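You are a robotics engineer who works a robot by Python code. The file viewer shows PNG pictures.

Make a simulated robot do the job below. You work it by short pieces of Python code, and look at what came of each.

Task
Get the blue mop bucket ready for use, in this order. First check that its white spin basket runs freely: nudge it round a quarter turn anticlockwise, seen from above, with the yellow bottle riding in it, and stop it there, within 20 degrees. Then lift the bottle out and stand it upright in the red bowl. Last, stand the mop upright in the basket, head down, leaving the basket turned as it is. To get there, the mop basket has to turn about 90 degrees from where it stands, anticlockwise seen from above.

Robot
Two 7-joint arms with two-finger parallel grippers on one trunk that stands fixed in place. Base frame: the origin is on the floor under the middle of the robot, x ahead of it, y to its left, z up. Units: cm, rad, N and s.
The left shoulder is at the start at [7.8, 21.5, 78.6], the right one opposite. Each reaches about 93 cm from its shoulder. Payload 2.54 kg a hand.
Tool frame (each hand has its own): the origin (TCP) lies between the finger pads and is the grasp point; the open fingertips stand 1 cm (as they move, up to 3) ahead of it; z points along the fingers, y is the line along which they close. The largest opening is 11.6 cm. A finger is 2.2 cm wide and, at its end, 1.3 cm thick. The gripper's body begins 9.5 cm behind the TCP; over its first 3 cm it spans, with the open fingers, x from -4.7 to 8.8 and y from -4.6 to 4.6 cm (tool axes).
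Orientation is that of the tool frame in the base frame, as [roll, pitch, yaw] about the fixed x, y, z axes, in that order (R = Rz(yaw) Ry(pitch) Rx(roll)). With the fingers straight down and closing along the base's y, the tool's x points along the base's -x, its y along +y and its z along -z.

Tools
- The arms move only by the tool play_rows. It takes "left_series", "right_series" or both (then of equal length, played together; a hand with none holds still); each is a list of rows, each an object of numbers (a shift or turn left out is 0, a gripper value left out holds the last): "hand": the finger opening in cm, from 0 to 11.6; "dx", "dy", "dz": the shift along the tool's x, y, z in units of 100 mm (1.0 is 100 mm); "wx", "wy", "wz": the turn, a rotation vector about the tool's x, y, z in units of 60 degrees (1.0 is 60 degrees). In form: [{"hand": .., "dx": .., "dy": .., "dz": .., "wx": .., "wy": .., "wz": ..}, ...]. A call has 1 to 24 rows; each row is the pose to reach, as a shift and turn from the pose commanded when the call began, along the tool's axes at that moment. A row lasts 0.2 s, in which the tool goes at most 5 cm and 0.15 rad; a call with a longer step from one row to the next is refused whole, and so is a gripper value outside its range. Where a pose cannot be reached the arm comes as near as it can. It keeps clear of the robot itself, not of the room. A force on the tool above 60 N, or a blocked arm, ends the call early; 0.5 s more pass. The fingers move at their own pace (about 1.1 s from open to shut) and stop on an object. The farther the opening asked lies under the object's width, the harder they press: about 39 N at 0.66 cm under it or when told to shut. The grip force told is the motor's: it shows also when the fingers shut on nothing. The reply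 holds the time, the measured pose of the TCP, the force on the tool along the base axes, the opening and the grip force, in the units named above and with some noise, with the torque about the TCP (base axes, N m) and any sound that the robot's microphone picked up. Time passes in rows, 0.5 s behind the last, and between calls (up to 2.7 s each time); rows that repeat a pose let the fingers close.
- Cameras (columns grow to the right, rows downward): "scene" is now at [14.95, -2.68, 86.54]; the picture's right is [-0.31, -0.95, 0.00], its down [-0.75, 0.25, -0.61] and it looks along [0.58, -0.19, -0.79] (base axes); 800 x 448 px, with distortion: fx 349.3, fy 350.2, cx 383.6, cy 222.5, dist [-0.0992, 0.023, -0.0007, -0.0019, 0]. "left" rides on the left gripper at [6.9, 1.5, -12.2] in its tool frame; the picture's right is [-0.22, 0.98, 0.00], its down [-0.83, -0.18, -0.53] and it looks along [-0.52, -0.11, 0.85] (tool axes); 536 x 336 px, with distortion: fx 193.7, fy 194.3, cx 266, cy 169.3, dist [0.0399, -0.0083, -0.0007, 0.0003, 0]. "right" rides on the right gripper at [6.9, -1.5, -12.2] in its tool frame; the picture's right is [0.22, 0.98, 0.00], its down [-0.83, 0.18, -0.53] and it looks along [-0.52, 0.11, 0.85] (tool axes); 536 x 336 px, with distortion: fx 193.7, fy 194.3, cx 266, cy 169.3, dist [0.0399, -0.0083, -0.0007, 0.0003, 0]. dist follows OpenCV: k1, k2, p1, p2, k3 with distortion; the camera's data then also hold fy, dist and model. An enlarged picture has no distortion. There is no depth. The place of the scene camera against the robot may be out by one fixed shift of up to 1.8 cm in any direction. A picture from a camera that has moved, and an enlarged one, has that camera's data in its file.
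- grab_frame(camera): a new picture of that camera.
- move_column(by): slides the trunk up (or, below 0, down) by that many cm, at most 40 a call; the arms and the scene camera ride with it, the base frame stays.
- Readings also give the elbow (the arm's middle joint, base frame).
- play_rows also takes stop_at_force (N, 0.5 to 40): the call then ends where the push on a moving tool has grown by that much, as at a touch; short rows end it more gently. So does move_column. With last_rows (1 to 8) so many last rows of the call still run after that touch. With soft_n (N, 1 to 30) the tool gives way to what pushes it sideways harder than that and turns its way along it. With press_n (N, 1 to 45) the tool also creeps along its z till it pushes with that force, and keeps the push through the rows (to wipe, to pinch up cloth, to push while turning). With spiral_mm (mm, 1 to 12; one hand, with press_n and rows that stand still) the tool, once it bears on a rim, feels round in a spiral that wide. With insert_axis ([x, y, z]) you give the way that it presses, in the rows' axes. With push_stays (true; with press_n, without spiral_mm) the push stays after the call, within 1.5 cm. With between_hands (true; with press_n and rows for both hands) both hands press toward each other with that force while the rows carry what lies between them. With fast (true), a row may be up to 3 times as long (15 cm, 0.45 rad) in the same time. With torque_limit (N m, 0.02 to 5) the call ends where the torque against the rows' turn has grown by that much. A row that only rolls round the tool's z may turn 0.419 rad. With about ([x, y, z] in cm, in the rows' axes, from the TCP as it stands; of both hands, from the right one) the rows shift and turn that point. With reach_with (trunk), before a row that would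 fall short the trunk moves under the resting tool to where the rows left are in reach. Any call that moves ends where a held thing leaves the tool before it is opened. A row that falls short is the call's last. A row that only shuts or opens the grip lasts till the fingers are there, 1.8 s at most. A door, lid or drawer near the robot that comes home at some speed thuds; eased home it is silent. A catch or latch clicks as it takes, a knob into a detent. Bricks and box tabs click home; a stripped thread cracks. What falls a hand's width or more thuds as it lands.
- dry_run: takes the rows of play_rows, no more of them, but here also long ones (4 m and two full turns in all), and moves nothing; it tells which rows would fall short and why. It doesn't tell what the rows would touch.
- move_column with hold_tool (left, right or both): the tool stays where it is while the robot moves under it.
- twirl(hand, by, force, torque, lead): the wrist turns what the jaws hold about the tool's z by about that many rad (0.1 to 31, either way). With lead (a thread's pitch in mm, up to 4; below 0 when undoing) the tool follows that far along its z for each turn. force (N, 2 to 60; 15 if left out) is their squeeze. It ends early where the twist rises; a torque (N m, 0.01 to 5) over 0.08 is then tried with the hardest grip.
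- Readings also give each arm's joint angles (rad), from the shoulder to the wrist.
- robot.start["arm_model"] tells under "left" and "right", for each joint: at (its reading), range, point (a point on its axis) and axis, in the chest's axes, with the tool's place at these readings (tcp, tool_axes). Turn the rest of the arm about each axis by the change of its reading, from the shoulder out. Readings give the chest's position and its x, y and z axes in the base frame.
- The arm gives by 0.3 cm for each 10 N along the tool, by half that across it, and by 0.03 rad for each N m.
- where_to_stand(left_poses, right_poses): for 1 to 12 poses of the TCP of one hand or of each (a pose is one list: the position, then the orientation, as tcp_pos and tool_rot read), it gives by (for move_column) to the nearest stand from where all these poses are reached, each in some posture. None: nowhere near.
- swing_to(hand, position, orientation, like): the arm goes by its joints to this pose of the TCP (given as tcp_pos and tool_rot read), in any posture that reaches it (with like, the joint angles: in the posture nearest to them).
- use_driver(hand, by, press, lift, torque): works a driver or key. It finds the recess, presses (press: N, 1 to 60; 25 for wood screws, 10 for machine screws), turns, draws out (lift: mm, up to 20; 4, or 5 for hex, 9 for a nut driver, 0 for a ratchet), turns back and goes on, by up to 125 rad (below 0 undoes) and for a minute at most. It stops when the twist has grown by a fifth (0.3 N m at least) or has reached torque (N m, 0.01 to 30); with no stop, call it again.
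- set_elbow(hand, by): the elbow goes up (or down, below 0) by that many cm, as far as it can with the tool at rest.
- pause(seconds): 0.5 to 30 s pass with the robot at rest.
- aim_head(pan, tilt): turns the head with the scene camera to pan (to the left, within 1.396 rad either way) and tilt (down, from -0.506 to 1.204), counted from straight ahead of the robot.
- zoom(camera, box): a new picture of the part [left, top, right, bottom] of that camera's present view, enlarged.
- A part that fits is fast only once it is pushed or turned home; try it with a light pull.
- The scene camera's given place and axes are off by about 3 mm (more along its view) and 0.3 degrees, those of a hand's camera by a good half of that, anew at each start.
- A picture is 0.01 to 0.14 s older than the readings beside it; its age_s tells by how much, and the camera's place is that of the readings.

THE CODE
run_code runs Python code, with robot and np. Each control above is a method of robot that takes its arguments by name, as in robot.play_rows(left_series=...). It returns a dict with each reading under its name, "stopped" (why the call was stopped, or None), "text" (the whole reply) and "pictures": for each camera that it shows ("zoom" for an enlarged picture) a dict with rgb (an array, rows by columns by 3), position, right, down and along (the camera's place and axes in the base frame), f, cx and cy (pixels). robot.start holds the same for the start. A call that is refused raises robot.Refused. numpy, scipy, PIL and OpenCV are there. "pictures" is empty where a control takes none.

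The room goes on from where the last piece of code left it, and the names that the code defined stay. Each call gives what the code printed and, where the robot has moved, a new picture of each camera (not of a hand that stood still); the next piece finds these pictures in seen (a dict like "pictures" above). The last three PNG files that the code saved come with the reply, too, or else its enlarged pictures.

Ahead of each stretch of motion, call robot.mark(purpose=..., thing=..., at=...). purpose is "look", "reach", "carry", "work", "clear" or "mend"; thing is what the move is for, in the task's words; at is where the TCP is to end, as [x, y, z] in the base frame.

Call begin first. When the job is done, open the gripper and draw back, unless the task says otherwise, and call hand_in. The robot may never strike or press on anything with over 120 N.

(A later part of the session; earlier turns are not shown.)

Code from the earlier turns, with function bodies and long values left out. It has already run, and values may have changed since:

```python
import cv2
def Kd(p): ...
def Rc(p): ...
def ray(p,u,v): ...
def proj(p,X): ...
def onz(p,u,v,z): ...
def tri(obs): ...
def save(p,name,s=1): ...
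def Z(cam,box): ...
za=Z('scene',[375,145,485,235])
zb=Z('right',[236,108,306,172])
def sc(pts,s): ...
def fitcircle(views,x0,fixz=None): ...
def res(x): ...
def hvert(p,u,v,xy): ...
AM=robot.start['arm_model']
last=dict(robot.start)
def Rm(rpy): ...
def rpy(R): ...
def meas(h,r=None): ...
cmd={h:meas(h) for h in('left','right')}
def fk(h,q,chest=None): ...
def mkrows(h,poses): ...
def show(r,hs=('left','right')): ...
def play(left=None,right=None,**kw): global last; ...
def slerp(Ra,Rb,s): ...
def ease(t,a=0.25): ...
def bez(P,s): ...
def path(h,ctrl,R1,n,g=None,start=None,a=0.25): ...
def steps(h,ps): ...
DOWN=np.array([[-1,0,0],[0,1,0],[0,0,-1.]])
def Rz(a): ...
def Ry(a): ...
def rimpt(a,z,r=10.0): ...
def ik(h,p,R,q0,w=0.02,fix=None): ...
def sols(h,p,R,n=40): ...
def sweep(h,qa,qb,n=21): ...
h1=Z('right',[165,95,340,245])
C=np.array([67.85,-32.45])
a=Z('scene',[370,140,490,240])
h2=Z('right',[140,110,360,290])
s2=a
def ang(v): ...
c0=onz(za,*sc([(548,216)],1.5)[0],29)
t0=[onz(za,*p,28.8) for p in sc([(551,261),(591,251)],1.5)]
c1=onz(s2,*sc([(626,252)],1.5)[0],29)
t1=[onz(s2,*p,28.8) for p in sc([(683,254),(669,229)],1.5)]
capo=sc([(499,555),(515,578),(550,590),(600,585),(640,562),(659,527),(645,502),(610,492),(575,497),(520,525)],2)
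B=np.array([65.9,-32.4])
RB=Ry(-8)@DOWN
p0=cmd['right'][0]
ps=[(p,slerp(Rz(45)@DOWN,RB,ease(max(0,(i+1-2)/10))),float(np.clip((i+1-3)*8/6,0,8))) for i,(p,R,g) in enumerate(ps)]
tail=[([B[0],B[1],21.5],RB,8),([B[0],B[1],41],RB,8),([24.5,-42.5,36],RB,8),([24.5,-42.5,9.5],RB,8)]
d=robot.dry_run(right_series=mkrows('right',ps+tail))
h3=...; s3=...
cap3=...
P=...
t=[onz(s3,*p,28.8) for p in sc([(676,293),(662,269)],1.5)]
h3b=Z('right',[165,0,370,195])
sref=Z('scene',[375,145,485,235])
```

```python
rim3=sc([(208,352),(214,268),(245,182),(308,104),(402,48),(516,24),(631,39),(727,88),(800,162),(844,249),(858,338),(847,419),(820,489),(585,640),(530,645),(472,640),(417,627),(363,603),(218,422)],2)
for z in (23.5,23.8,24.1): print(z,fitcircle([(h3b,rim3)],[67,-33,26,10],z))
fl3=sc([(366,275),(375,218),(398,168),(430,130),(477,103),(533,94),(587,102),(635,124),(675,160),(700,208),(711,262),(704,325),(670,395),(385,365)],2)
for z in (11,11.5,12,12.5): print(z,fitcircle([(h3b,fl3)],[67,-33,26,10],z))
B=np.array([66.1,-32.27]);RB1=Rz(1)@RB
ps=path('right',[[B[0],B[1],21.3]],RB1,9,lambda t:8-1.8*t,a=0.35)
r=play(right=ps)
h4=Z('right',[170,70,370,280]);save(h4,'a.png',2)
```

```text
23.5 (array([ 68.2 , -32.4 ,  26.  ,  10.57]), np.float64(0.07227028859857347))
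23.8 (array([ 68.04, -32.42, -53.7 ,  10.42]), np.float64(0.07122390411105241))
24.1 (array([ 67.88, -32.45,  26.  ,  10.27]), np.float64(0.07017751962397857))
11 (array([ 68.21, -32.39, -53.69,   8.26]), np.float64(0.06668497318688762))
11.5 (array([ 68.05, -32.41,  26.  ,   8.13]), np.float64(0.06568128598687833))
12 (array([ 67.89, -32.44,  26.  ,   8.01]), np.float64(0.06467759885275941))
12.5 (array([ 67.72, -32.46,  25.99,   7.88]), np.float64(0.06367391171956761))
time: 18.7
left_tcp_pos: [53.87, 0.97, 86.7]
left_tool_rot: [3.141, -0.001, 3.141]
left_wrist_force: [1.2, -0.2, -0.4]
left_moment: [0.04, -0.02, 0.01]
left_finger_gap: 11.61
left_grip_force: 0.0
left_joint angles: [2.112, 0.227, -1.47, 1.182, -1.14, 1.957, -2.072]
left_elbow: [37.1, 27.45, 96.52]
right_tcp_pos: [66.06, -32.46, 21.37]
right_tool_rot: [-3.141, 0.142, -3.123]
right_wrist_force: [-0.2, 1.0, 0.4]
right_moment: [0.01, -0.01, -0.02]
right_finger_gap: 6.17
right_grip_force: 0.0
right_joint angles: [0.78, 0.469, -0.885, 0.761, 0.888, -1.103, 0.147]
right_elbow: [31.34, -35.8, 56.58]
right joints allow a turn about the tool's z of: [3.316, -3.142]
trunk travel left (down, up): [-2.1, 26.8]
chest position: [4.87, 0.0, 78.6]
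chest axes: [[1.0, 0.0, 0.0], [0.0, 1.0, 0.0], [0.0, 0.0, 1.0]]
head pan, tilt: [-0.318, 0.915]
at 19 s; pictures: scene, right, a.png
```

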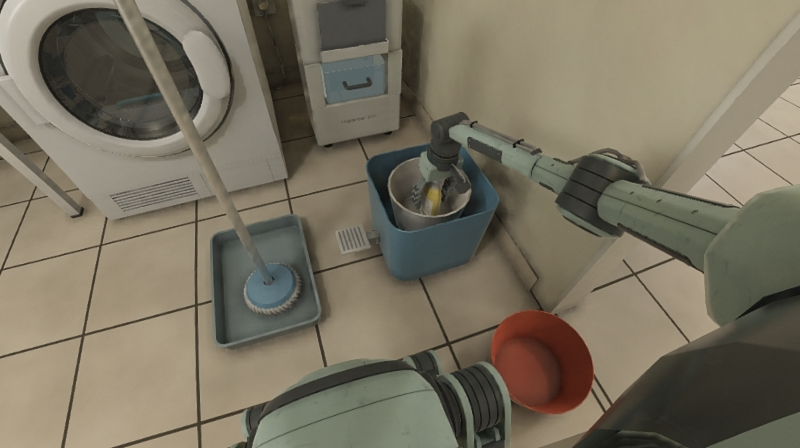

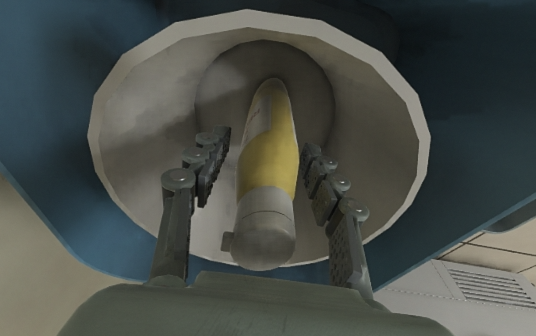

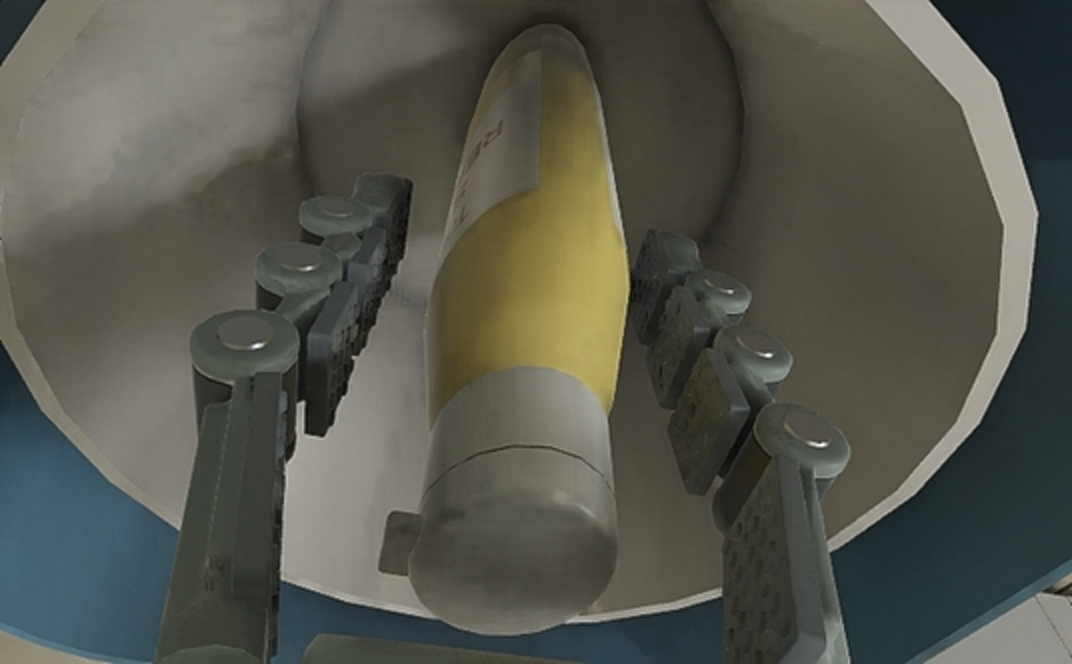

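```python
def onx(p,u,v,x):
    o,r=ray(p,u,v); return o+r*(x-o[0])/r[0]
for pt in [(425,330),(433,275),(455,180),(628,290),(620,215),(605,125),(408,565),(618,545),(381,545)]:
    print(pt,onx(h4,*sc([pt],2)[0],66.0))
print(onz(h4,*sc([(513,565)],2)[0],27.65))
print(tri([(h3,*sc([(550,231)],2)[0]),(h4,*sc([(513,570)],2)[0])]))
print('bottom',tri([(h3b,*sc([(558,184)],2)[0]),(h4,*sc([(553,24)],2)[0])]))
```

```text
(425, 330) [ 66.   -34.46  23.32]
(433, 275) [ 66.   -34.56  21.52]
(455, 180) [ 66.   -34.57  17.15]
(628, 290) [ 66.   -29.93  20.56]
(620, 215) [ 66.   -29.8   17.03]
(605, 125) [ 66.   -29.79  10.76]
(408, 565) [ 66.   -33.97  28.15]
(618, 545) [ 66.   -30.81  27.34]
(381, 545) [ 66.   -34.4   27.91]
[ 66.51 -32.37  27.65]
(array([ 66.14, -32.37,  27.92]), [0.06, 0.06])
bottom (array([ 62.98, -32.6 ,  11.37]), [0.04, 0.04])
at 19 s; pictures: none, as the robot has not moved
```

```python
pg=np.array([66.1,-32.17,21.3])
r=play(right=[(pg,RB1,g) for g in (5.6,5.0,4.4,3.75,3.75)])
a=Z('scene',[375,145,485,235]);save(a,'a.png',1.5)
```

```text
time: 20.2
left_tcp_pos: [53.86, 0.96, 86.69]
left_tool_rot: [3.141, -0.001, 3.141]
left_wrist_force: [-0.7, 1.0, 0.7]
left_mean force: [-0.01, 0.23, -0.29]
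left_moment: [-0.02, -0.03, -0.02]
left_finger_gap: 11.61
left_grip_force: 0.0
left_joint angles: [2.112, 0.227, -1.47, 1.182, -1.14, 1.957, -2.072]
left_elbow: [37.1, 27.45, 96.52]
right_tcp_pos: [66.05, -32.36, 21.24]
right_tool_rot: [-3.139, 0.142, -3.123]
right_wrist_force: [0.0, 0.2, -0.4]
right_mean force: [0.03, -0.17, 0.0]
right_moment: [-0.01, 0.01, 0.03]
right_finger_gap: 3.91
right_grip_force: 6.0
right_joint angles: [0.782, 0.466, -0.885, 0.756, 0.887, -1.1, 0.148]
right_elbow: [31.19, -35.65, 56.92]
right joints allow a turn about the tool's z of: [2.967, -3.142]
trunk travel left (down, up): [-2.1, 26.8]
chest position: [4.87, 0.0, 78.6]
chest axes: [[1.0, 0.0, 0.0], [0.0, 1.0, 0.0], [0.0, 0.0, 1.0]]
head pan, tilt: [-0.318, 0.915]
at 20 s; pictures: scene, right, a.png
```

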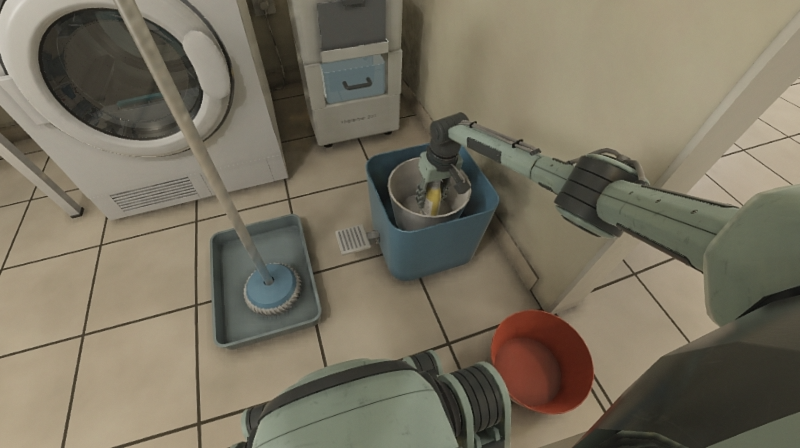

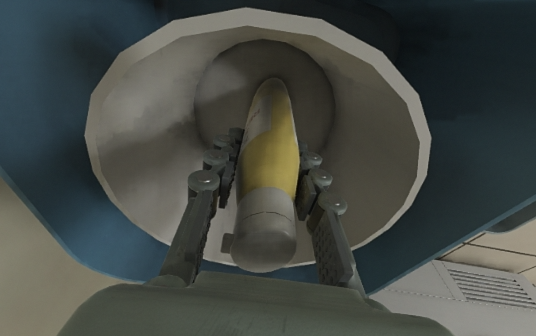

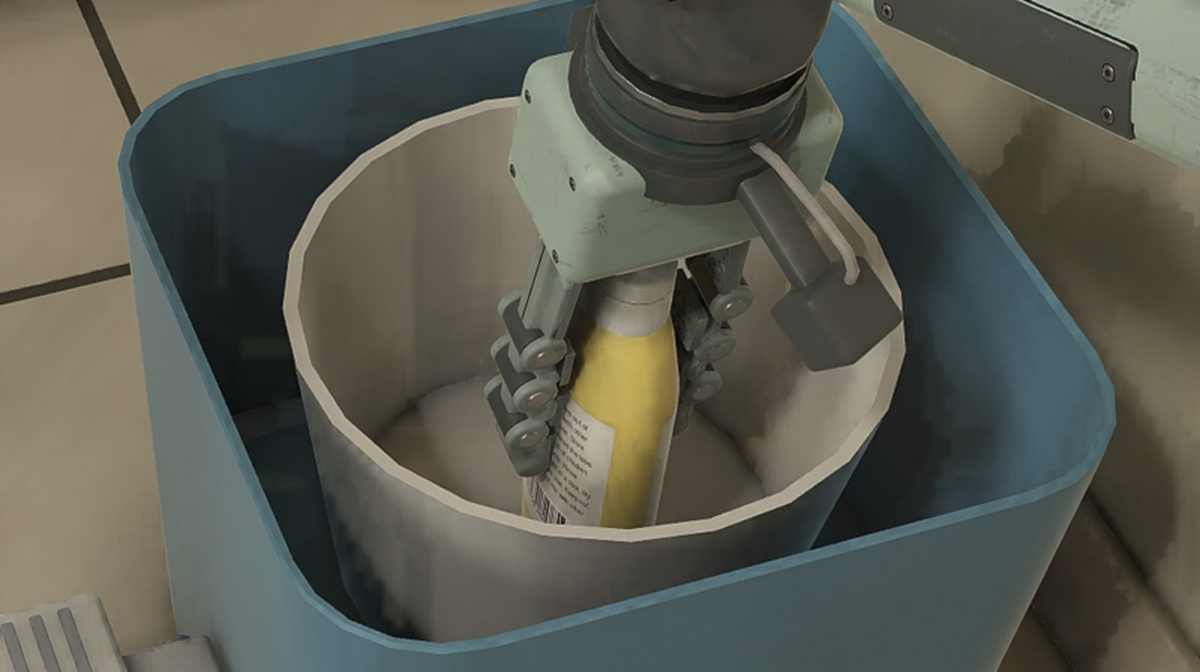

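```python
def rounded(pts,rad):
    pts=[np.array(p,float) for p in pts];out=[pts[0]]
    for i in range(1,len(pts)-1):
        a,b,c=pts[i-1:i+2];ra,rb=rad[i-1]
        A=b+(a-b)/np.linalg.norm(a-b)*ra;Cc=b+(c-b)/np.linalg.norm(c-b)*rb
        out+=[bez([A,b,Cc],s) for s in np.linspace(0,1,30)]
    out.append(pts[-1]);out=np.array(out)
    L=np.r_[0,np.cumsum(np.linalg.norm(np.diff(out,axis=0),axis=1))]
    return lambda e:np.array([np.interp(e*L[-1],L,out[:,k]) for k in range(3)])
r=play(right=[(pg,RB1,3.3)])
f=rounded([pg,[pg[0],pg[1],42],[24.4,-42.4,41],[24.4,-42.4,24]],[(6,7),(14,12)])
ps=[(f(ease(i/23,0.27)),RB1,None) for i in range(1,24)]
d=robot.dry_run(right_series=mkrows('right',ps+[([24.4,-42.4,9.5],RB1,None)]));print(d['text'],steps('right',ps))
if d['text'].startswith('every') and r['right_grip_force']>14:
    robot.mark(purpose='carry',thing='yellow bottle',at=[24.4,-42.4,10.0])
    r=play(right=ps)
    a=Z('scene',[375,145,485,235]);save(a,'a.png',1.5)
    h5=Z('right',[150,0,390,200]);save(h5,'b.png',2)
```

```text
time: 21.0
left_tcp_pos: [53.86, 0.96, 86.69]
left_tool_rot: [3.141, -0.001, 3.141]
left_wrist_force: [-0.2, 0.3, -0.3]
left_mean force: [-0.08, 0.0, -0.05]
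left_moment: [-0.02, -0.01, -0.01]
left_finger_gap: 11.61
left_grip_force: 0.0
left_joint angles: [2.112, 0.227, -1.47, 1.182, -1.14, 1.957, -2.072]
left_elbow: [37.1, 27.45, 96.52]
right_tcp_pos: [66.04, -32.36, 21.24]
right_tool_rot: [-3.139, 0.142, -3.123]
right_wrist_force: [-0.2, -0.3, -0.4]
right_mean force: [0.03, -0.22, 0.23]
right_moment: [-0.02, 0.01, 0.01]
right_finger_gap: 3.86
right_grip_force: 36.1
right_joint angles: [0.782, 0.466, -0.885, 0.756, 0.887, -1.1, 0.148]
right_elbow: [31.19, -35.65, 56.92]
right joints allow a turn about the tool's z of: [2.967, -3.142]
trunk travel left (down, up): [-2.1, 26.8]
chest position: [4.87, 0.0, 78.6]
chest axes: [[1.0, 0.0, 0.0], [0.0, 1.0, 0.0], [0.0, 0.0, 1.0]]
head pan, tilt: [-0.318, 0.915]
every row is in reach (np.float64(4.371567911072658), 0.0)
time: 26.0
left_tcp_pos: [53.87, 0.95, 86.69]
left_tool_rot: [3.141, -0.001, 3.141]
left_wrist_force: [-0.1, -0.4, 0.3]
left_moment: [0.05, -0.03, 0.0]
left_finger_gap: 11.61
left_grip_force: 0.0
left_joint angles: [2.112, 0.227, -1.47, 1.183, -1.14, 1.957, -2.072]
left_elbow: [37.1, 27.45, 96.52]
right_tcp_pos: [24.47, -42.53, 23.93]
right_tool_rot: [-3.139, 0.142, -3.123]
right_wrist_force: [0.0, -0.3, -2.3]
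right_moment: [0.03, -0.02, 0.03]
right_finger_gap: 3.86
right_grip_force: 36.0
right_joint angles: [0.098, 1.543, -1.26, 2.021, 0.538, -0.541, 1.072]
right_elbow: [8.91, -56.36, 75.58]
right joints allow a turn about the tool's z of: [1.92, -4.014]
trunk travel left (down, up): [-2.1, 26.8]
chest position: [4.88, -0.01, 78.63]
chest axes: [[1.0, 0.0, -0.0001], [0.0, 1.0, 0.0002], [0.0001, -0.0002, 1.0]]
head pan, tilt: [-0.318, 0.915]
at 26 s; pictures: scene, right, a.png, b.png
```

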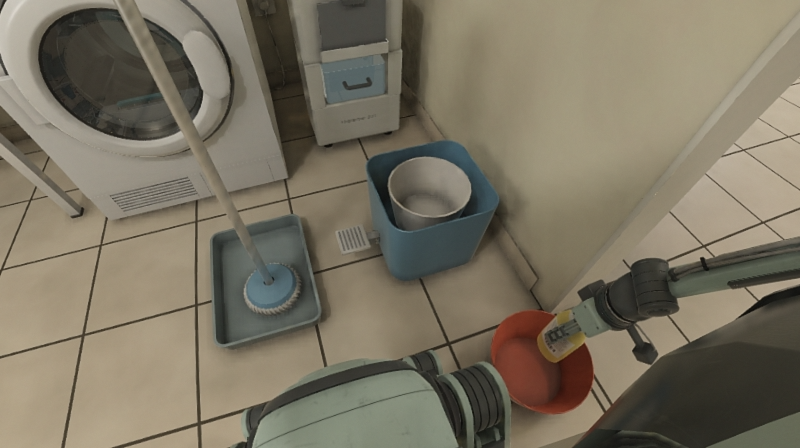

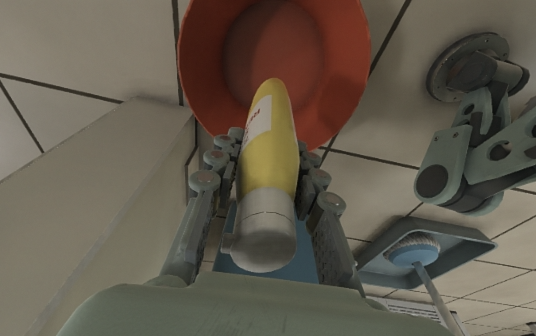

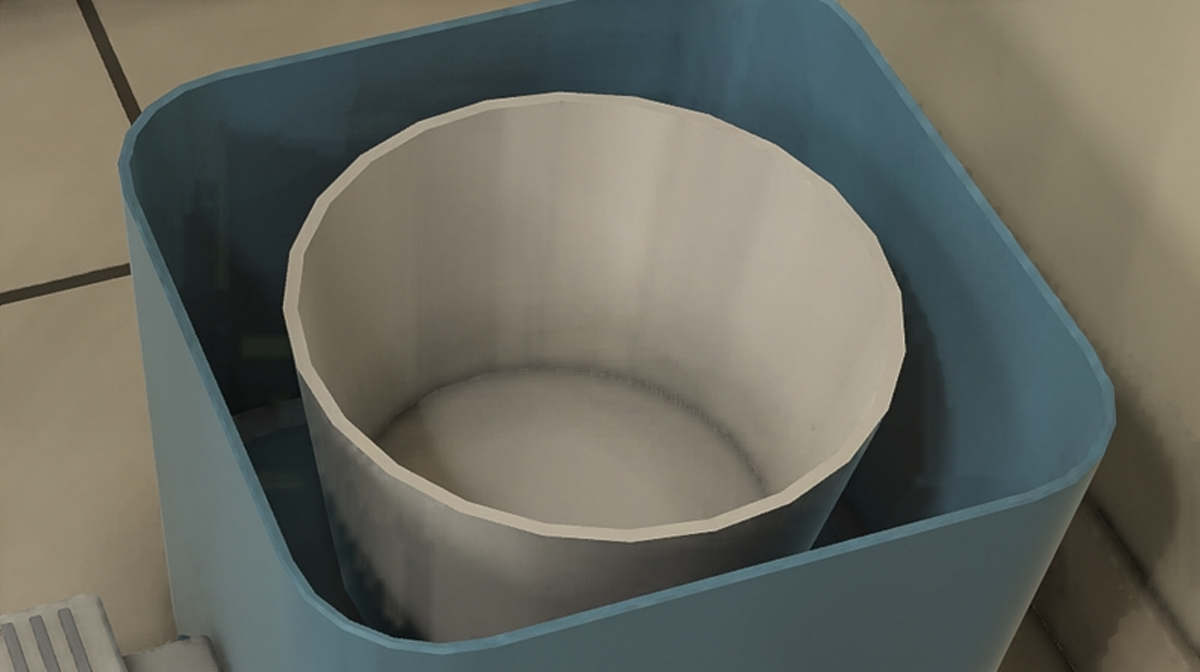

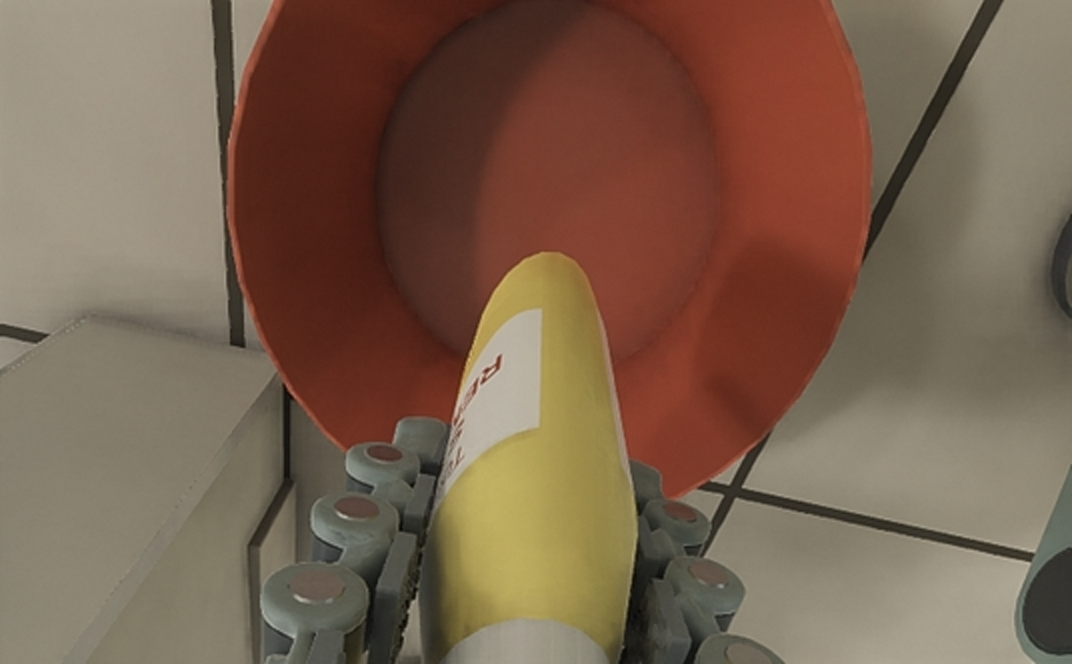

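```python
bb=sc([(376,190),(386,120),(420,60),(470,18),(610,8),(670,50),(708,115),(718,190),(705,260),(670,322),(625,360),(400,290),(440,340)],2)
fc=fitcircle([(h5,bb)],[24,-42,0,8],0.4);print(fc)
W=fc[0][:2]
assert np.linalg.norm(W-[24.4,-42.4])<2
r=play(right=path('right',[[W[0],W[1],11.3]],RB1,7))
r=play(right=[([W[0],W[1],11.3-0.14*i],RB1,None) for i in range(1,19)],stop_at_force=3)
a=Z('scene',[480,280,660,430]);save(a,'a.png',1.5)
```

```text
(array([ 23.73, -42.41,   0.  ,   8.19]), np.float64(0.04734570717240722))
time: 27.8
left_tcp_pos: [53.87, 0.96, 86.69]
left_tool_rot: [3.141, -0.001, 3.141]
left_wrist_force: [-0.1, 0.3, -0.4]
left_moment: [0.0, 0.01, 0.02]
left_finger_gap: 11.61
left_grip_force: 0.0
left_joint angles: [2.112, 0.227, -1.47, 1.183, -1.14, 1.957, -2.072]
left_elbow: [37.1, 27.45, 96.52]
right_tcp_pos: [23.77, -42.44, 11.19]
right_tool_rot: [-3.139, 0.142, -3.123]
right_wrist_force: [-0.7, 0.8, -2.2]
right_moment: [0.03, 0.01, 0.04]
right_finger_gap: 3.86
right_grip_force: 36.1
right_joint angles: [0.052, 1.211, -1.278, 1.618, 0.44, -0.447, 1.047]
right_elbow: [9.01, -53.4, 64.47]
right joints allow a turn about the tool's z of: [3.665, -5.061]
trunk travel left (down, up): [-2.1, 26.8]
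chest position: [4.87, -0.01, 78.63]
chest axes: [[1.0, 0.0, -0.0001], [0.0, 1.0, 0.0002], [0.0001, -0.0002, 1.0]]
head pan, tilt: [-0.318, 0.915]
time: 29.9
left_tcp_pos: [53.87, 0.96, 86.69]
left_tool_rot: [3.141, -0.001, 3.141]
left_wrist_force: [0.6, -0.7, -0.3]
left_moment: [0.04, 0.0, -0.01]
left_finger_gap: 11.61
left_grip_force: 0.1
left_joint angles: [2.112, 0.227, -1.47, 1.182, -1.14, 1.957, -2.072]
left_elbow: [37.1, 27.45, 96.52]
right_tcp_pos: [23.67, -42.54, 10.38]
right_tool_rot: [-3.139, 0.142, -3.123]
right_wrist_force: [-0.5, 0.0, -3.1]
right_moment: [-0.01, 0.0, 0.0]
right_finger_gap: 3.86
right_grip_force: 35.5
right_joint angles: [0.049, 1.192, -1.278, 1.59, 0.438, -0.438, 1.044]
right_elbow: [9.47, -53.33, 63.63]
right joints allow a turn about the tool's z of: [3.665, -5.061]
trunk travel left (down, up): [-2.2, 26.7]
chest position: [4.88, -0.01, 78.62]
chest axes: [[1.0, 0.0, -0.0001], [0.0, 1.0, 0.0002], [0.0001, -0.0002, 1.0]]
head pan, tilt: [-0.318, 0.915]
stopped in row 8 (right hand): the force on the tool changed by as much as was asked; the commanded pose now lies on the row's line, as far along as the tool got
at 30 s; pictures: scene, right, a.png
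```

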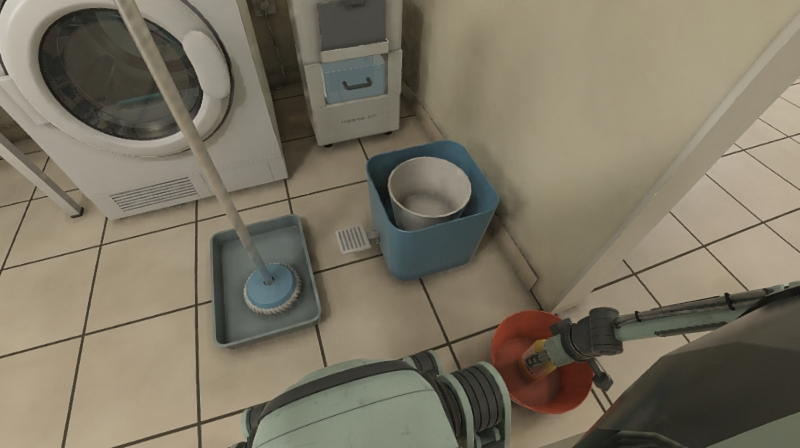

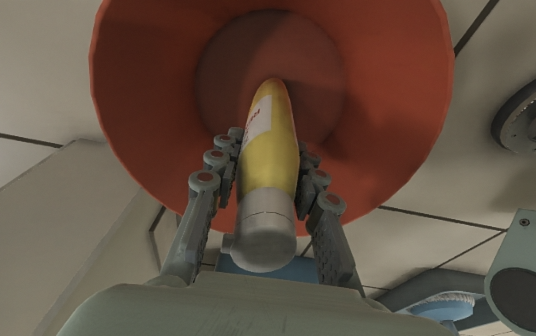

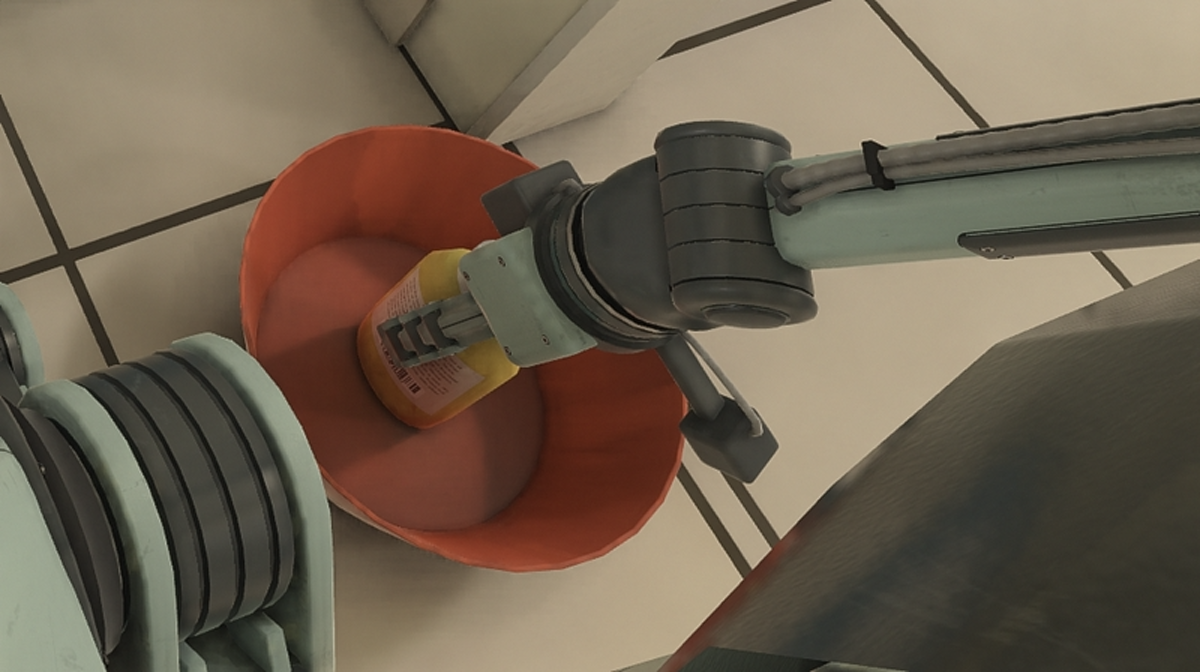

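```python
cmd['right']=(np.array([W[0],W[1],10.38]),RB1)
pw=np.array([W[0],W[1],10.25])
robot.mark(purpose='clear',thing='yellow bottle',at=[31,-39,48])
r=play(right=[(pw,RB1,None),(pw,RB1,7.5)])
f=rounded([pw,[pw[0],pw[1],32],[31,-39,48]],[(8,8)])
ps=[(f(ease(i/13,0.3)),RB1,None) for i in range(1,14)]
d=robot.dry_run(right_series=mkrows('right',ps));print(d['text'],steps('right',ps))
if d['text'].startswith('every') and r['right_finger_gap']>7:
    r=play(right=ps)
a=Z('scene',[480,280,660,430]);save(a,'a.png',1.5)
```

```text
time: 31.0
left_tcp_pos: [53.86, 0.96, 86.69]
left_tool_rot: [3.141, -0.001, 3.141]
left_wrist_force: [0.1, -0.5, -0.2]
left_moment: [0.02, 0.05, 0.0]
left_finger_gap: 11.61
left_grip_force: 0.0
left_joint angles: [2.112, 0.227, -1.47, 1.182, -1.14, 1.957, -2.072]
left_elbow: [37.1, 27.45, 96.52]
right_tcp_pos: [23.8, -42.5, 10.19]
right_tool_rot: [-3.139, 0.142, -3.123]
right_wrist_force: [-0.5, 0.4, -0.5]
right_moment: [-0.01, 0.0, -0.03]
right_finger_gap: 7.53
right_grip_force: 0.0
right_joint angles: [0.049, 1.189, -1.278, 1.585, 0.438, -0.436, 1.042]
right_elbow: [9.41, -53.41, 63.8]
right joints allow a turn about the tool's z of: [3.665, -5.236]
trunk travel left (down, up): [-2.2, 26.7]
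chest position: [4.87, 0.0, 78.63]
chest axes: [[1.0, 0.0, 0.0], [0.0, 1.0, 0.0], [0.0, 0.0, 1.0]]
head pan, tilt: [-0.318, 0.915]
every row is in reach (np.float64(4.325971567338293), 0.0)
time: 34.1
left_tcp_pos: [53.86, 0.95, 86.69]
left_tool_rot: [3.141, -0.001, 3.141]
left_wrist_force: [-0.2, -0.8, 0.1]
left_moment: [-0.02, 0.01, 0.02]
left_finger_gap: 11.61
left_grip_force: 0.0
left_joint angles: [2.112, 0.227, -1.47, 1.183, -1.14, 1.957, -2.072]
left_elbow: [37.1, 27.45, 96.52]
right_tcp_pos: [31.05, -39.08, 47.99]
right_tool_rot: [-3.139, 0.14, -3.123]
right_wrist_force: [0.6, -0.1, -1.1]
right_moment: [0.03, 0.0, -0.04]
right_finger_gap: 7.53
right_grip_force: 0.3
right_joint angles: [0.168, 2.066, -0.759, 2.436, 1.367, -0.733, 0.731]
right_elbow: [6.91, -52.92, 94.09]
right joints allow a turn about the tool's z of: [2.269, -4.189]
trunk travel left (down, up): [-2.2, 26.7]
chest position: [4.87, 0.0, 78.63]
chest axes: [[1.0, 0.0, 0.0], [0.0, 1.0, 0.0001], [0.0, -0.0001, 1.0]]
head pan, tilt: [-0.318, 0.915]
at 34 s; pictures: scene, right, a.png
```

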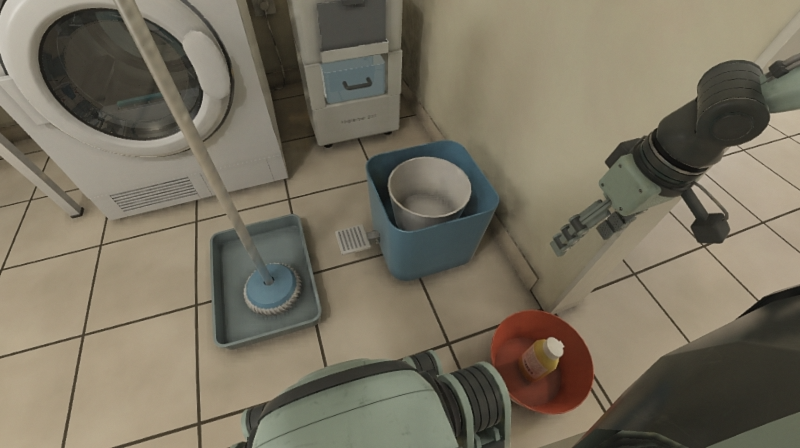

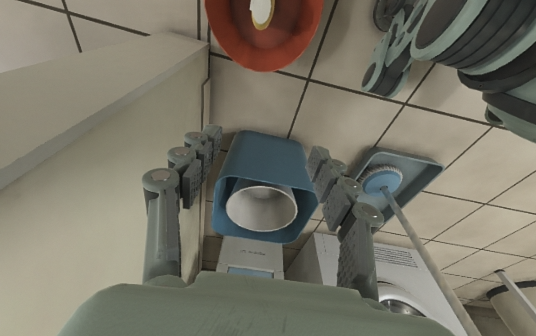

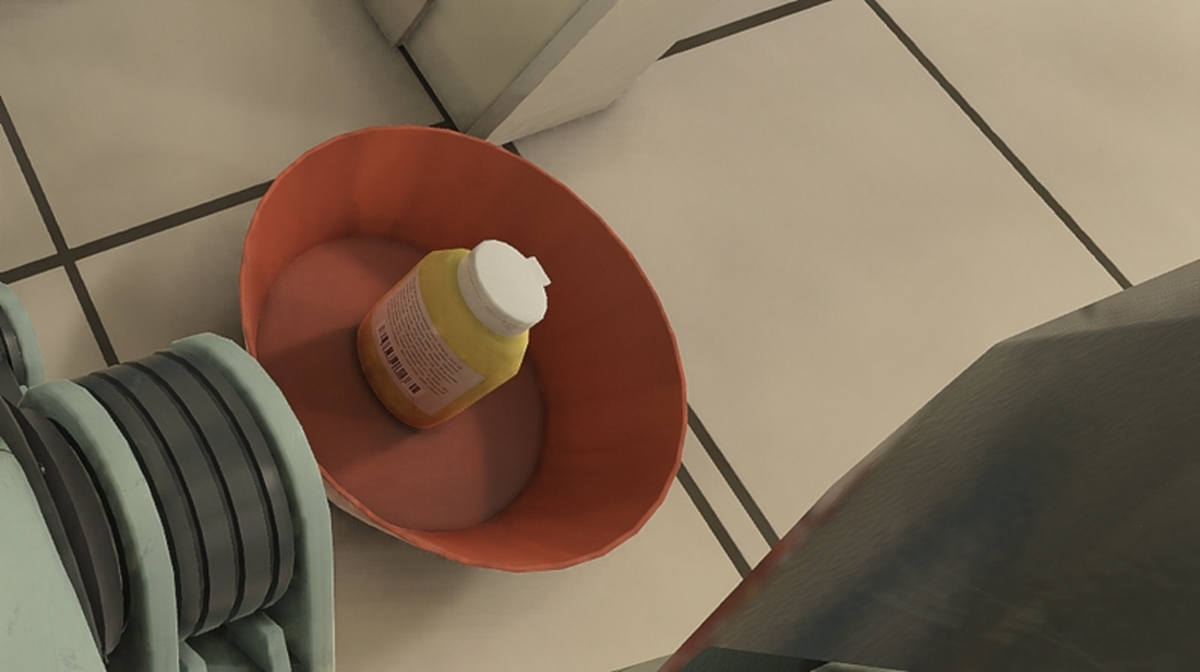

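```python
p_,R_=np.array([60.7,-25.36,35.06]),Rm([-3.136,-0.001,2.356])
for pt in [(610,178),(597,230),(596,250),(592,305),(592,332),(588,410)]:
    o,rr=ray(h1,*sc([pt],2)[0]);o=R_.T@(o-p_);rr=R_.T@rr;print(pt,o+rr*(1.1-o[0])/rr[0])
M=np.array([63.8,12.2])
def side(az,up=False):
    R=Rz(az)@Ry(-90)@DOWN
    return R@Rz(180) if up else R
def dirv(az): return np.array([np.cos(np.radians(az)),np.sin(np.radians(az)),0])
qL=np.array(last['left_joint angles'])
for zg_ in (60,70):
  for az0,az1 in ((-10,-40),(-25,-42),(-40,-45)):
    G=np.array([M[0],M[1],zg_]);pre=G-9*dirv(az0)
    ps=path('left',[[45,5,80],G-20*dirv(az0),pre],side(az0),16,8)
    tail=[(G,side(az0),8),(G+[0,0,15],side(az0),8),(G+[0,0,30],side(az0),8),([66,-10,zg_+30],side((az0+az1)/2),8),([C[0],C[1],zg_+30],side(az1),8),([C[0],C[1],zg_+11],side(az1),8),(np.array([C[0],C[1],zg_+11])-15*dirv(az1),side(az1),8)]
    d=robot.dry_run(left_series=mkrows('left',ps+tail));print(zg_,az0,az1,d['text'],steps('left',ps))
    q=qL
    for i,(p,R,g) in enumerate(ps+tail):
        q,e=ik('left',np.array(p),R,q)
        if i in (8,16,18,20,21): print('   ',i,q,round(e,2),fk('left',q)[2][3])
```

```text
(610, 178) [ 1.1  -0.06  2.54]
(597, 230) [ 1.1  -0.3   0.27]
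(596, 250) [ 1.1  -0.32 -0.43]
(592, 305) [ 1.1  -0.37 -2.09]
(592, 332) [ 1.1  -0.36 -2.77]
(588, 410) [ 1.1  -0.4  -4.42]
60 -10 -40 left hand would fall short: row 9, 10, 11, 12, 13, 14, 15, 16, 17, 18, 19, 22, 23 (row 9: joint 4 at its end (1 is at the shoulder); short by 1.4 cm and 0.07 rad; another posture of the arm reaches the last pose; with reach_with the robot looks for a place from which the rows are in reach) (np.float64(2.9797270794238835), 0.13161541329908666)
    8 [ 2.56  0.62 -2.26  2.51 -2.1   1.06 -1.19] 1.6 [ 25.13  40.5  102.5 ]
    16 [ 2.08  0.14 -2.57  2.11 -2.86  1.52 -0.57] 9.25 [39.11 25.18 94.11]
    18 [ 2.71  0.6  -2.52  2.19 -2.86  0.89 -0.92] 0.0 [ 21.62  40.33 104.81]
    20 [ 2.28 -0.25 -2.16  1.25 -2.84  0.52 -0.84] 0.0 [34.   11.23 99.62]
    21 [ 2.08 -0.4  -2.31  1.28 -2.86  0.74 -0.75] 4.49 [36.22  6.46 92.75]
60 -25 -42 left hand would fall short: row 9, 10, 11, 12, 13, 14, 15, 16, 17, 22, 23 (row 9: joint 4 at its end (1 is at the shoulder); short by 1.7 cm and 0.07 rad; another posture of the arm reaches the last pose; with reach_with the robot looks for a place from which the rows are in reach) (np.float64(3.081939940396822), 0.13488448395535715)
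    8 [ 2.57  0.91 -2.35  2.51 -2.14  0.87 -1.53] 1.71 [21.3  48.21 96.94]
    16 [ 0.14  0.46 -0.3   2.05 -2.77  0.43 -3.  ] 0.0 [14.2  36.44 47.55]
    18 [ 0.89  0.45 -0.26  2.15 -2.55  1.2  -2.81] 0.0 [33.83 36.22 60.23]
    20 [ 1.53 -0.16 -1.17  1.25 -2.86  0.72 -2.15] 0.0 [42.12 14.06 77.99]
    21 [ 0.85 -0.3  -0.74  1.25 -2.86  0.48 -3.  ] 3.68 [33.66 10.01 57.85]
60 -40 -45 left hand would fall short: row 10, 22, 23 (row 10: joint 4 at its end (1 is at the shoulder); short by 1.9 cm and 0.087 rad; another posture of the arm reaches the last pose; with reach_with the robot looks for a place from which the rows are in reach) (np.float64(3.183783694597291), 0.1407443098310633)
    8 [ 1.73  1.29 -1.5   2.5  -2.03  0.99 -2.09] 0.0 [19.37 54.55 80.66]
    16 [ 0.48  0.93 -0.76  1.93 -2.85  0.05 -2.45] 0.0 [19.33 48.76 59.8 ]
    18 [ 1.28  1.03 -0.87  2.02 -2.02  0.53 -2.68] 0.0 [26.66 50.8  74.44]
    20 [ 1.44 -0.18 -1.05  1.25 -2.81  0.69 -2.35] 0.0 [41.82 13.41 75.29]
    21 [ 0.84 -0.29 -0.75  1.26 -2.86  0.48 -3.  ] 2.23 [33.56 10.05 57.7 ]
70 -10 -40 left hand would fall short: row 10, 11, 12, 13, 14, 15, 16, 17, 18, 22, 23 (row 10: joint 4 at its end (1 is at the shoulder); short by 2.4 cm and 0.14 rad; another posture of the arm reaches the last pose; with reach_with the robot looks for a place from which the rows are in reach) (np.float64(2.3609755814109197), 0.13161541329908666)
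    8 [ 2.04  0.85 -1.55  2.51 -2.    1.52 -1.53] 0.0 [29.82 46.45 89.8 ]
    16 [ 2.34  0.26 -2.57  2.22 -2.86  1.34 -0.64] 6.67 [ 33.43  29.49 101.25]
    18 [ 2.03  0.86 -1.43  2.04 -2.5   1.12 -1.88] 0.0 [29.49 46.77 89.71]
    20 [ 1.96 -0.16 -1.45  1.09 -2.51  0.64 -1.94] 0.0 [39.45 14.07 91.92]
    21 [ 2.23 -0.35 -2.28  1.28 -2.86  0.63 -0.71] 2.1 [34.19  8.01 97.46]
70 -25 -42 left hand would fall short: row 10, 11, 12, 13, 14, 15, 16, 17, 22, 23 (row 10: joint 4 at its end (1 is at the shoulder); short by 2.6 cm and 0.14 rad; another posture of the arm reaches the last pose; with reach_with the robot looks for a place from which the rows are in reach) (np.float64(2.501134692286224), 0.13488448395535715)
    8 [ 1.96  1.08 -1.49  2.51 -1.96  1.29 -1.81] 0.09 [24.72 51.41 85.73]
    16 [ 0.4   0.66 -0.42  2.17 -2.86  0.64 -2.62] 0.0 [20.59 42.22 53.38]
    18 [ 1.26  0.57 -0.42  2.   -2.4   1.24 -2.66] 0.0 [36.99 39.57 71.27]
    20 [ 1.56 -0.33 -0.79  1.09 -2.77  0.83 -2.57] 0.0 [40.48  8.66 79.57]
    21 [ 1.77 -0.1  -1.67  1.28 -2.86  0.63 -1.59] 2.54 [41.88 16.   85.14]
70 -40 -45 left hand would fall short: row 13, 22, 23 (row 13: joint 5 at its end (1 is at the shoulder); short by 0.6 cm and 0.035 rad; another posture of the arm reaches the last pose; with reach_with the robot looks for a place from which the rows are in reach) (np.float64(2.6365286167148483), 0.1407443098310633)
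    8 [ 1.84  1.25 -1.4   2.45 -1.83  1.08 -2.14] 0.0 [20.27 54.08 82.36]
    16 [ 0.78  1.06 -0.89  2.05 -2.74  0.19 -2.31] 0.0 [21.81 51.21 66.29]
    18 [ 1.56  0.95 -0.9   1.88 -1.83  0.69 -2.76] 0.0 [29.43 49.13 79.6 ]
    20 [ 1.73 -0.2  -1.09  1.09 -2.55  0.69 -2.37] 0.0 [41.32 12.97 84.77]
    21 [ 1.15 -0.22 -0.91  1.29 -2.86  0.63 -2.63] 1.68 [39.29 12.31 66.07]
at 34 s; pictures: scene
```

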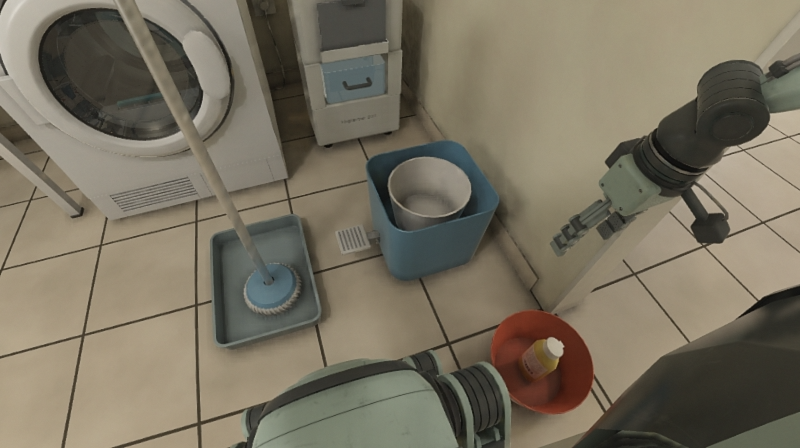

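```python
HP=np.array([[x,y,z] for x in(-1.1,1.1) for y in(-7.3,7.3,-5.5,5.5) for z in(2,-3,-7)]+[[x,y,z] for x in(-4.7,2,8.8) for y in(-4.8,0,4.8) for z in(-9.5,-14)]+[[x,y,z] for x in(-4.5,4.5) for y in(-4.5,4.5) for z in(-19,-27)])
def clear_mop(p,R): return np.hypot(*((HP@R.T+p)[:,:2]-M).T).min()-1.5
def carry_tail(G,az0,az1):
    zg_=G[2];E=np.array([C[0],C[1],zg_+11])
    return [(G,side(az0),8),(G+[0,0,30],side(az0),8),(np.array([C[0],C[1],zg_+30]),side(az1),8),(E,side(az1),8),(E-14*dirv(az1),side(az1),8)]
print('swing options')
for zg_ in (55,65,75):
  for az0 in (-15,-30,-45):
    G=np.array([M[0],M[1],zg_]);pre=G-10*dirv(az0)
    for q2 in (0.3,0.7,1.0):
        q,e=ik('left',pre,side(az0),np.array([0.3,q2,-0.4,2.1,0.3,-0.6,0.3]),fix=(1,q2))
        if e>0.1: continue
        T,E,Wr,Rs=sweep('left',qL,q)
        print(zg_,az0,q,'clear',round(min(clear_mop(p,R) for p,R in zip(T,Rs)),1),'mid',T[10])
print('row options')
for zg_ in (62,72):
  for az0,az1 in ((-45,-60),(-50,-70),(-60,-65),(-60,-75)):
    G=np.array([M[0],M[1],zg_]);pre=G-9*dirv(az0)
    ps=path('left',[[48,6,80],G-18*dirv(az0+8),pre],side(az0),19,8)
    d=robot.dry_run(left_series=mkrows('left',ps+carry_tail(G,az0,az1)));print(zg_,az0,az1,d['text'][:150],steps('left',ps),round(min(clear_mop(p,R) for p,R,g in ps),1))
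```

```text
swing options
55 -15 [-0.28  0.3  -0.18  2.25 -0.01 -0.34  0.24] clear 1.2 mid [ 45.13 -15.91  84.07]
55 -15 [-0.13  0.7  -0.48  2.25 -0.74 -0.52  1.24] clear 0.6 mid [ 52.3  -14.18  72.23]
55 -15 [ 0.27  1.   -0.99  2.25 -0.91 -0.82  1.69] clear -0.7 mid [ 57.56 -10.46  67.6 ]
55 -30 [-0.23  0.3   0.07  2.14  1.25 -0.52 -0.86] clear -1.0 mid [51.87 -6.01 96.67]
55 -30 [-0.21  0.7  -0.18  2.14  0.88 -0.15 -0.25] clear -0.9 mid [50.11 -5.62 87.13]
55 -30 [-0.05  1.   -0.48  2.14 -1.1  -0.22  1.91] clear -1.4 mid [57.92 -5.86 66.  ]
55 -45 [-0.06  0.3   0.22  1.93  1.62 -0.93 -1.13] clear -1.3 mid [ 61.2   -1.49 101.68]
55 -45 [-0.1   0.7  -0.06  1.93 -1.13  0.53  1.86] clear -1.3 mid [55.41 -6.01 69.33]
55 -45 [-0.    1.   -0.35  1.93 -0.38  0.3   1.28] clear -0.7 mid [54.64 -2.96 71.24]
65 -15 [-0.12  0.3  -0.15  2.45  0.11 -0.69  0.2 ] clear 1.8 mid [ 43.4  -15.48  91.6 ]
65 -15 [ 0.01  0.7  -0.38  2.45 -0.26 -0.73  0.85] clear 1.7 mid [ 48.69 -13.79  83.36]
65 -15 [ 0.29  1.   -0.73  2.45 -0.48 -0.86  1.32] clear 0.3 mid [ 53.03 -11.35  78.18]
65 -30 [-0.08  0.3   0.13  2.33  0.97 -0.76 -0.44] clear -0.6 mid [ 48.27  -7.06 101.24]
65 -30 [-0.1   0.7  -0.05  2.32  0.73 -0.44  0.04] clear -0.5 mid [48.91 -5.81 92.69]
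65 -30 [-0.03  1.   -0.24  2.32  0.11 -0.31  0.84] clear -0.2 mid [51.04 -5.61 82.91]
65 -45 [ 0.08  0.3   0.28  2.1   1.45 -1.05 -0.78] clear -0.9 mid [ 56.42  -1.76 107.16]
65 -45 [-0.    0.7   0.07  2.1   1.67 -0.63 -0.78] clear -0.7 mid [ 56.68   1.93 100.85]
65 -45 [ 0.01  1.   -0.12  2.1  -1.15  0.33  2.19] clear -0.5 mid [57.43 -1.55 71.1 ]
75 -30 [ 0.2   0.3   0.17  2.42  0.86 -1.07 -0.17] clear 0.4 mid [ 45.78  -7.25 108.06]
75 -30 [ 0.16  0.7   0.02  2.42  0.79 -0.77  0.19] clear 0.2 mid [ 47.87  -5.14 100.99]
75 -30 [ 0.18  1.   -0.12  2.42  0.59 -0.57  0.57] clear -0.1 mid [49.38 -3.6  95.01]
75 -45 [ 0.32  0.3   0.32  2.18  1.32 -1.23 -0.48] clear -1.4 mid [ 52.49  -1.94 113.47]
75 -45 [ 0.21  0.7   0.14  2.18  1.49 -0.82 -0.4 ] clear -1.4 mid [ 53.73   1.4  106.83]
75 -45 [ 0.18  1.   -0.01  2.18  1.64 -0.51 -0.4 ] clear -0.8 mid [ 53.66   4.69 102.91]
row options
62 -45 -60 left hand would fall short: row 15 (row 15: joint 5 at its end (1 is at the shoulder); short by 1.8 cm and 0.087 rad; another posture of the arm reach (np.float64(2.4565795541511033), 0.12060592482446485) 6.8
62 -50 -70 every row is in reach (np.float64(2.48703800539505), 0.1228912907476655) 6.8
62 -60 -65 left hand would fall short: row 13, 14, 15, 16, 17, 18, 19, 20, 21, 22 (row 13: joint 7 at its end (1 is at the shoulder); short by 2.0 cm and 0.105 r (np.float64(2.5446500681671225), 0.12801763200208782) 6.8
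62 -60 -75 left hand would fall short: row 13, 14, 15, 16, 17, 18, 19, 20, 21, 22, 23, 24 (row 13: joint 7 at its end (1 is at the shoulder); short by 2.0 cm and (np.float64(2.5446500681671225), 0.12801763200208782) 6.8
72 -45 -60 every row is in reach (np.float64(2.005024540577838), 0.12060592482446485) 6.8
72 -50 -70 left hand would fall short: row 15, 16, 17, 18, 19 (row 15: joint 7 at its end (1 is at the shoulder); short by 2.0 cm and 0.122 rad; another posture  (np.float64(2.044628609250148), 0.1228912907476655) 6.8
72 -60 -65 left hand would fall short: row 13, 14, 15, 16, 17, 18, 19, 20, 21, 22, 23 (row 13: joint 7 at its end (1 is at the shoulder); short by 1.5 cm and 0.0 (np.float64(2.1184692489773513), 0.12801763200208782) 6.8
72 -60 -75 left hand would fall short: row 13, 14, 15, 16, 17, 18, 19, 20, 21, 22, 23, 24 (row 13: joint 7 at its end (1 is at the shoulder); short by 1.5 cm and (np.float64(2.1184692489773513), 0.12801763200208782) 6.8
at 34 s; pictures: scene
```

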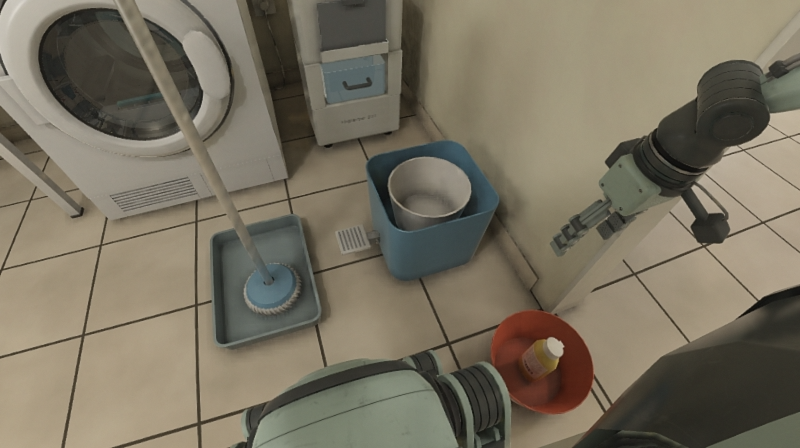

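```python
def side(az,pit=0): return Rz(az)@Ry(-90+pit)@DOWN
rgL=np.array(AM['left']['range'])
def plan(zg_,az0,az1,pit,n=16):
    R0,R1=side(az0,pit),side(az1,pit)
    G=np.array([M[0],M[1],zg_])-1.0*R0[:,2];pre=G-9*dirv(az0)
    ps=path('left',[[50,6,82],G-16*dirv(az0+8),pre],R0,n,8)
    E=np.array([C[0],C[1],zg_+11.5])-1.0*R1[:,2]
    tail=[(G,R0,8),(G+[0,0,15],R0,8),(G+[0,0,30],R0,8),((G+E)/2+[0,0,24],slerp(R0,R1,.5),8),(E+[0,0,18.5],R1,8),(E-[0,0,1],R1,8),(E-8*dirv(az1),R1,8),(E-16*dirv(az1),R1,8)]
    return ps,tail
for pit in (0,15,25):
 for zg_ in (62,72):
  for az0,az1 in ((-35,-55),(-45,-60),(-45,-70)):
    ps,tail=plan(zg_,az0,az1,pit)
    d=robot.dry_run(left_series=mkrows('left',ps+tail))
    q=qL;Q=[]
    for p,R,g in ps+tail:
        q,e=ik('left',np.array(p),R,q,w=0.3);Q.append(q)
    Q=np.array(Q)
    print(pit,zg_,az0,az1,d['text'][:90],'| margins',np.minimum(Q[3:]-rgL[:,0],rgL[:,1]-Q[3:]).min(0),'q6min',Q[:,5].min().round(2))
```

```text
0 62 -35 -55 left hand would fall short: row 11 (row 11: joint 4 at its end (1 is at the shoulder); sho | margins [0.89 0.26 0.95 0.   0.   0.29 0.25] q6min 0.1
0 62 -45 -60 left hand would fall short: row 13 (row 13: joint 5 at its end (1 is at the shoulder); sho | margins [0.9  0.36 0.97 0.09 0.   0.3  0.07] q6min -0.2
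0 62 -45 -70 left hand would fall short: row 13 (row 13: joint 5 at its end (1 is at the shoulder); sho | margins [0.9  0.39 0.7  0.09 0.   0.3  0.  ] q6min -0.27
0 72 -35 -55 left hand would fall short: row 13 (row 13: joint 5 at its end (1 is at the shoulder); sho | margins [0.87 0.23 1.01 0.   0.   0.27 0.22] q6min 0.24
0 72 -45 -60 every row is in reach | margins [0.89 0.28 0.75 0.12 0.46 0.28 0.03] q6min -0.19
0 72 -45 -70 left hand would fall short: row 21, 22, 23, 24 (row 21: joint 7 at its end (1 is at the sh | margins [0.89 0.36 0.65 0.12 0.58 0.28 0.  ] q6min -0.24
15 62 -35 -55 every row is in reach | margins [0.89 0.27 0.92 0.05 0.   0.26 0.22] q6min 0.3
15 62 -45 -60 every row is in reach | margins [0.9  0.31 0.14 0.15 0.54 0.26 0.  ] q6min -0.12
15 62 -45 -70 left hand would fall short: row 21, 22, 23, 24 (row 21: joint 7 at its end (1 is at the sh | margins [0.9  0.38 0.14 0.15 0.54 0.26 0.  ] q6min -0.12
15 72 -35 -55 every row is in reach | margins [0.88 0.22 1.01 0.08 0.38 0.24 0.05] q6min 0.37
15 72 -45 -60 left hand would fall short: row 14, 15, 16, 19, 21, 22 (row 14: joint 7 at its end (1 is a | margins [0.48 0.25 0.   0.19 0.8  0.25 0.  ] q6min -0.17
15 72 -45 -70 left hand would fall short: row 14, 15, 16, 19, 20, 21, 22, 23, 24 (row 14: joint 7 at its | margins [0.48 0.31 0.   0.19 1.19 0.25 0.  ] q6min -0.17
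25 62 -35 -55 every row is in reach | margins [0.89 0.24 0.91 0.1  0.38 0.24 0.1 ] q6min 0.42
25 62 -45 -60 left hand would fall short: row 21 (row 21: joint 7 at its end (1 is at the shoulder); sho | margins [0.65 0.26 0.   0.2  0.81 0.24 0.  ] q6min -0.13
25 62 -45 -70 left hand would fall short: row 21, 22, 23, 24 (row 21: joint 7 at its end (1 is at the sh | margins [0.65 0.32 0.   0.2  1.07 0.24 0.  ] q6min -0.13
25 72 -35 -55 left hand would fall short: row 21, 22 (row 21: joint 7 at its end (1 is at the shoulder); | margins [0.88 0.14 1.06 0.15 0.77 0.22 0.  ] q6min 0.6
25 72 -45 -60 left hand would fall short: row 14, 15, 16, 19, 21, 22 (row 14: joint 7 at its end (1 is a | margins [0.74 0.19 0.4  0.26 1.05 0.23 0.  ] q6min 0.29
25 72 -45 -70 left hand would fall short: row 14, 15, 16, 19, 20, 21, 22, 23, 24 (row 14: joint 7 at its | margins [0.74 0.26 0.4  0.26 1.28 0.23 0.  ] q6min 0.29
at 34 s; pictures: scene
```

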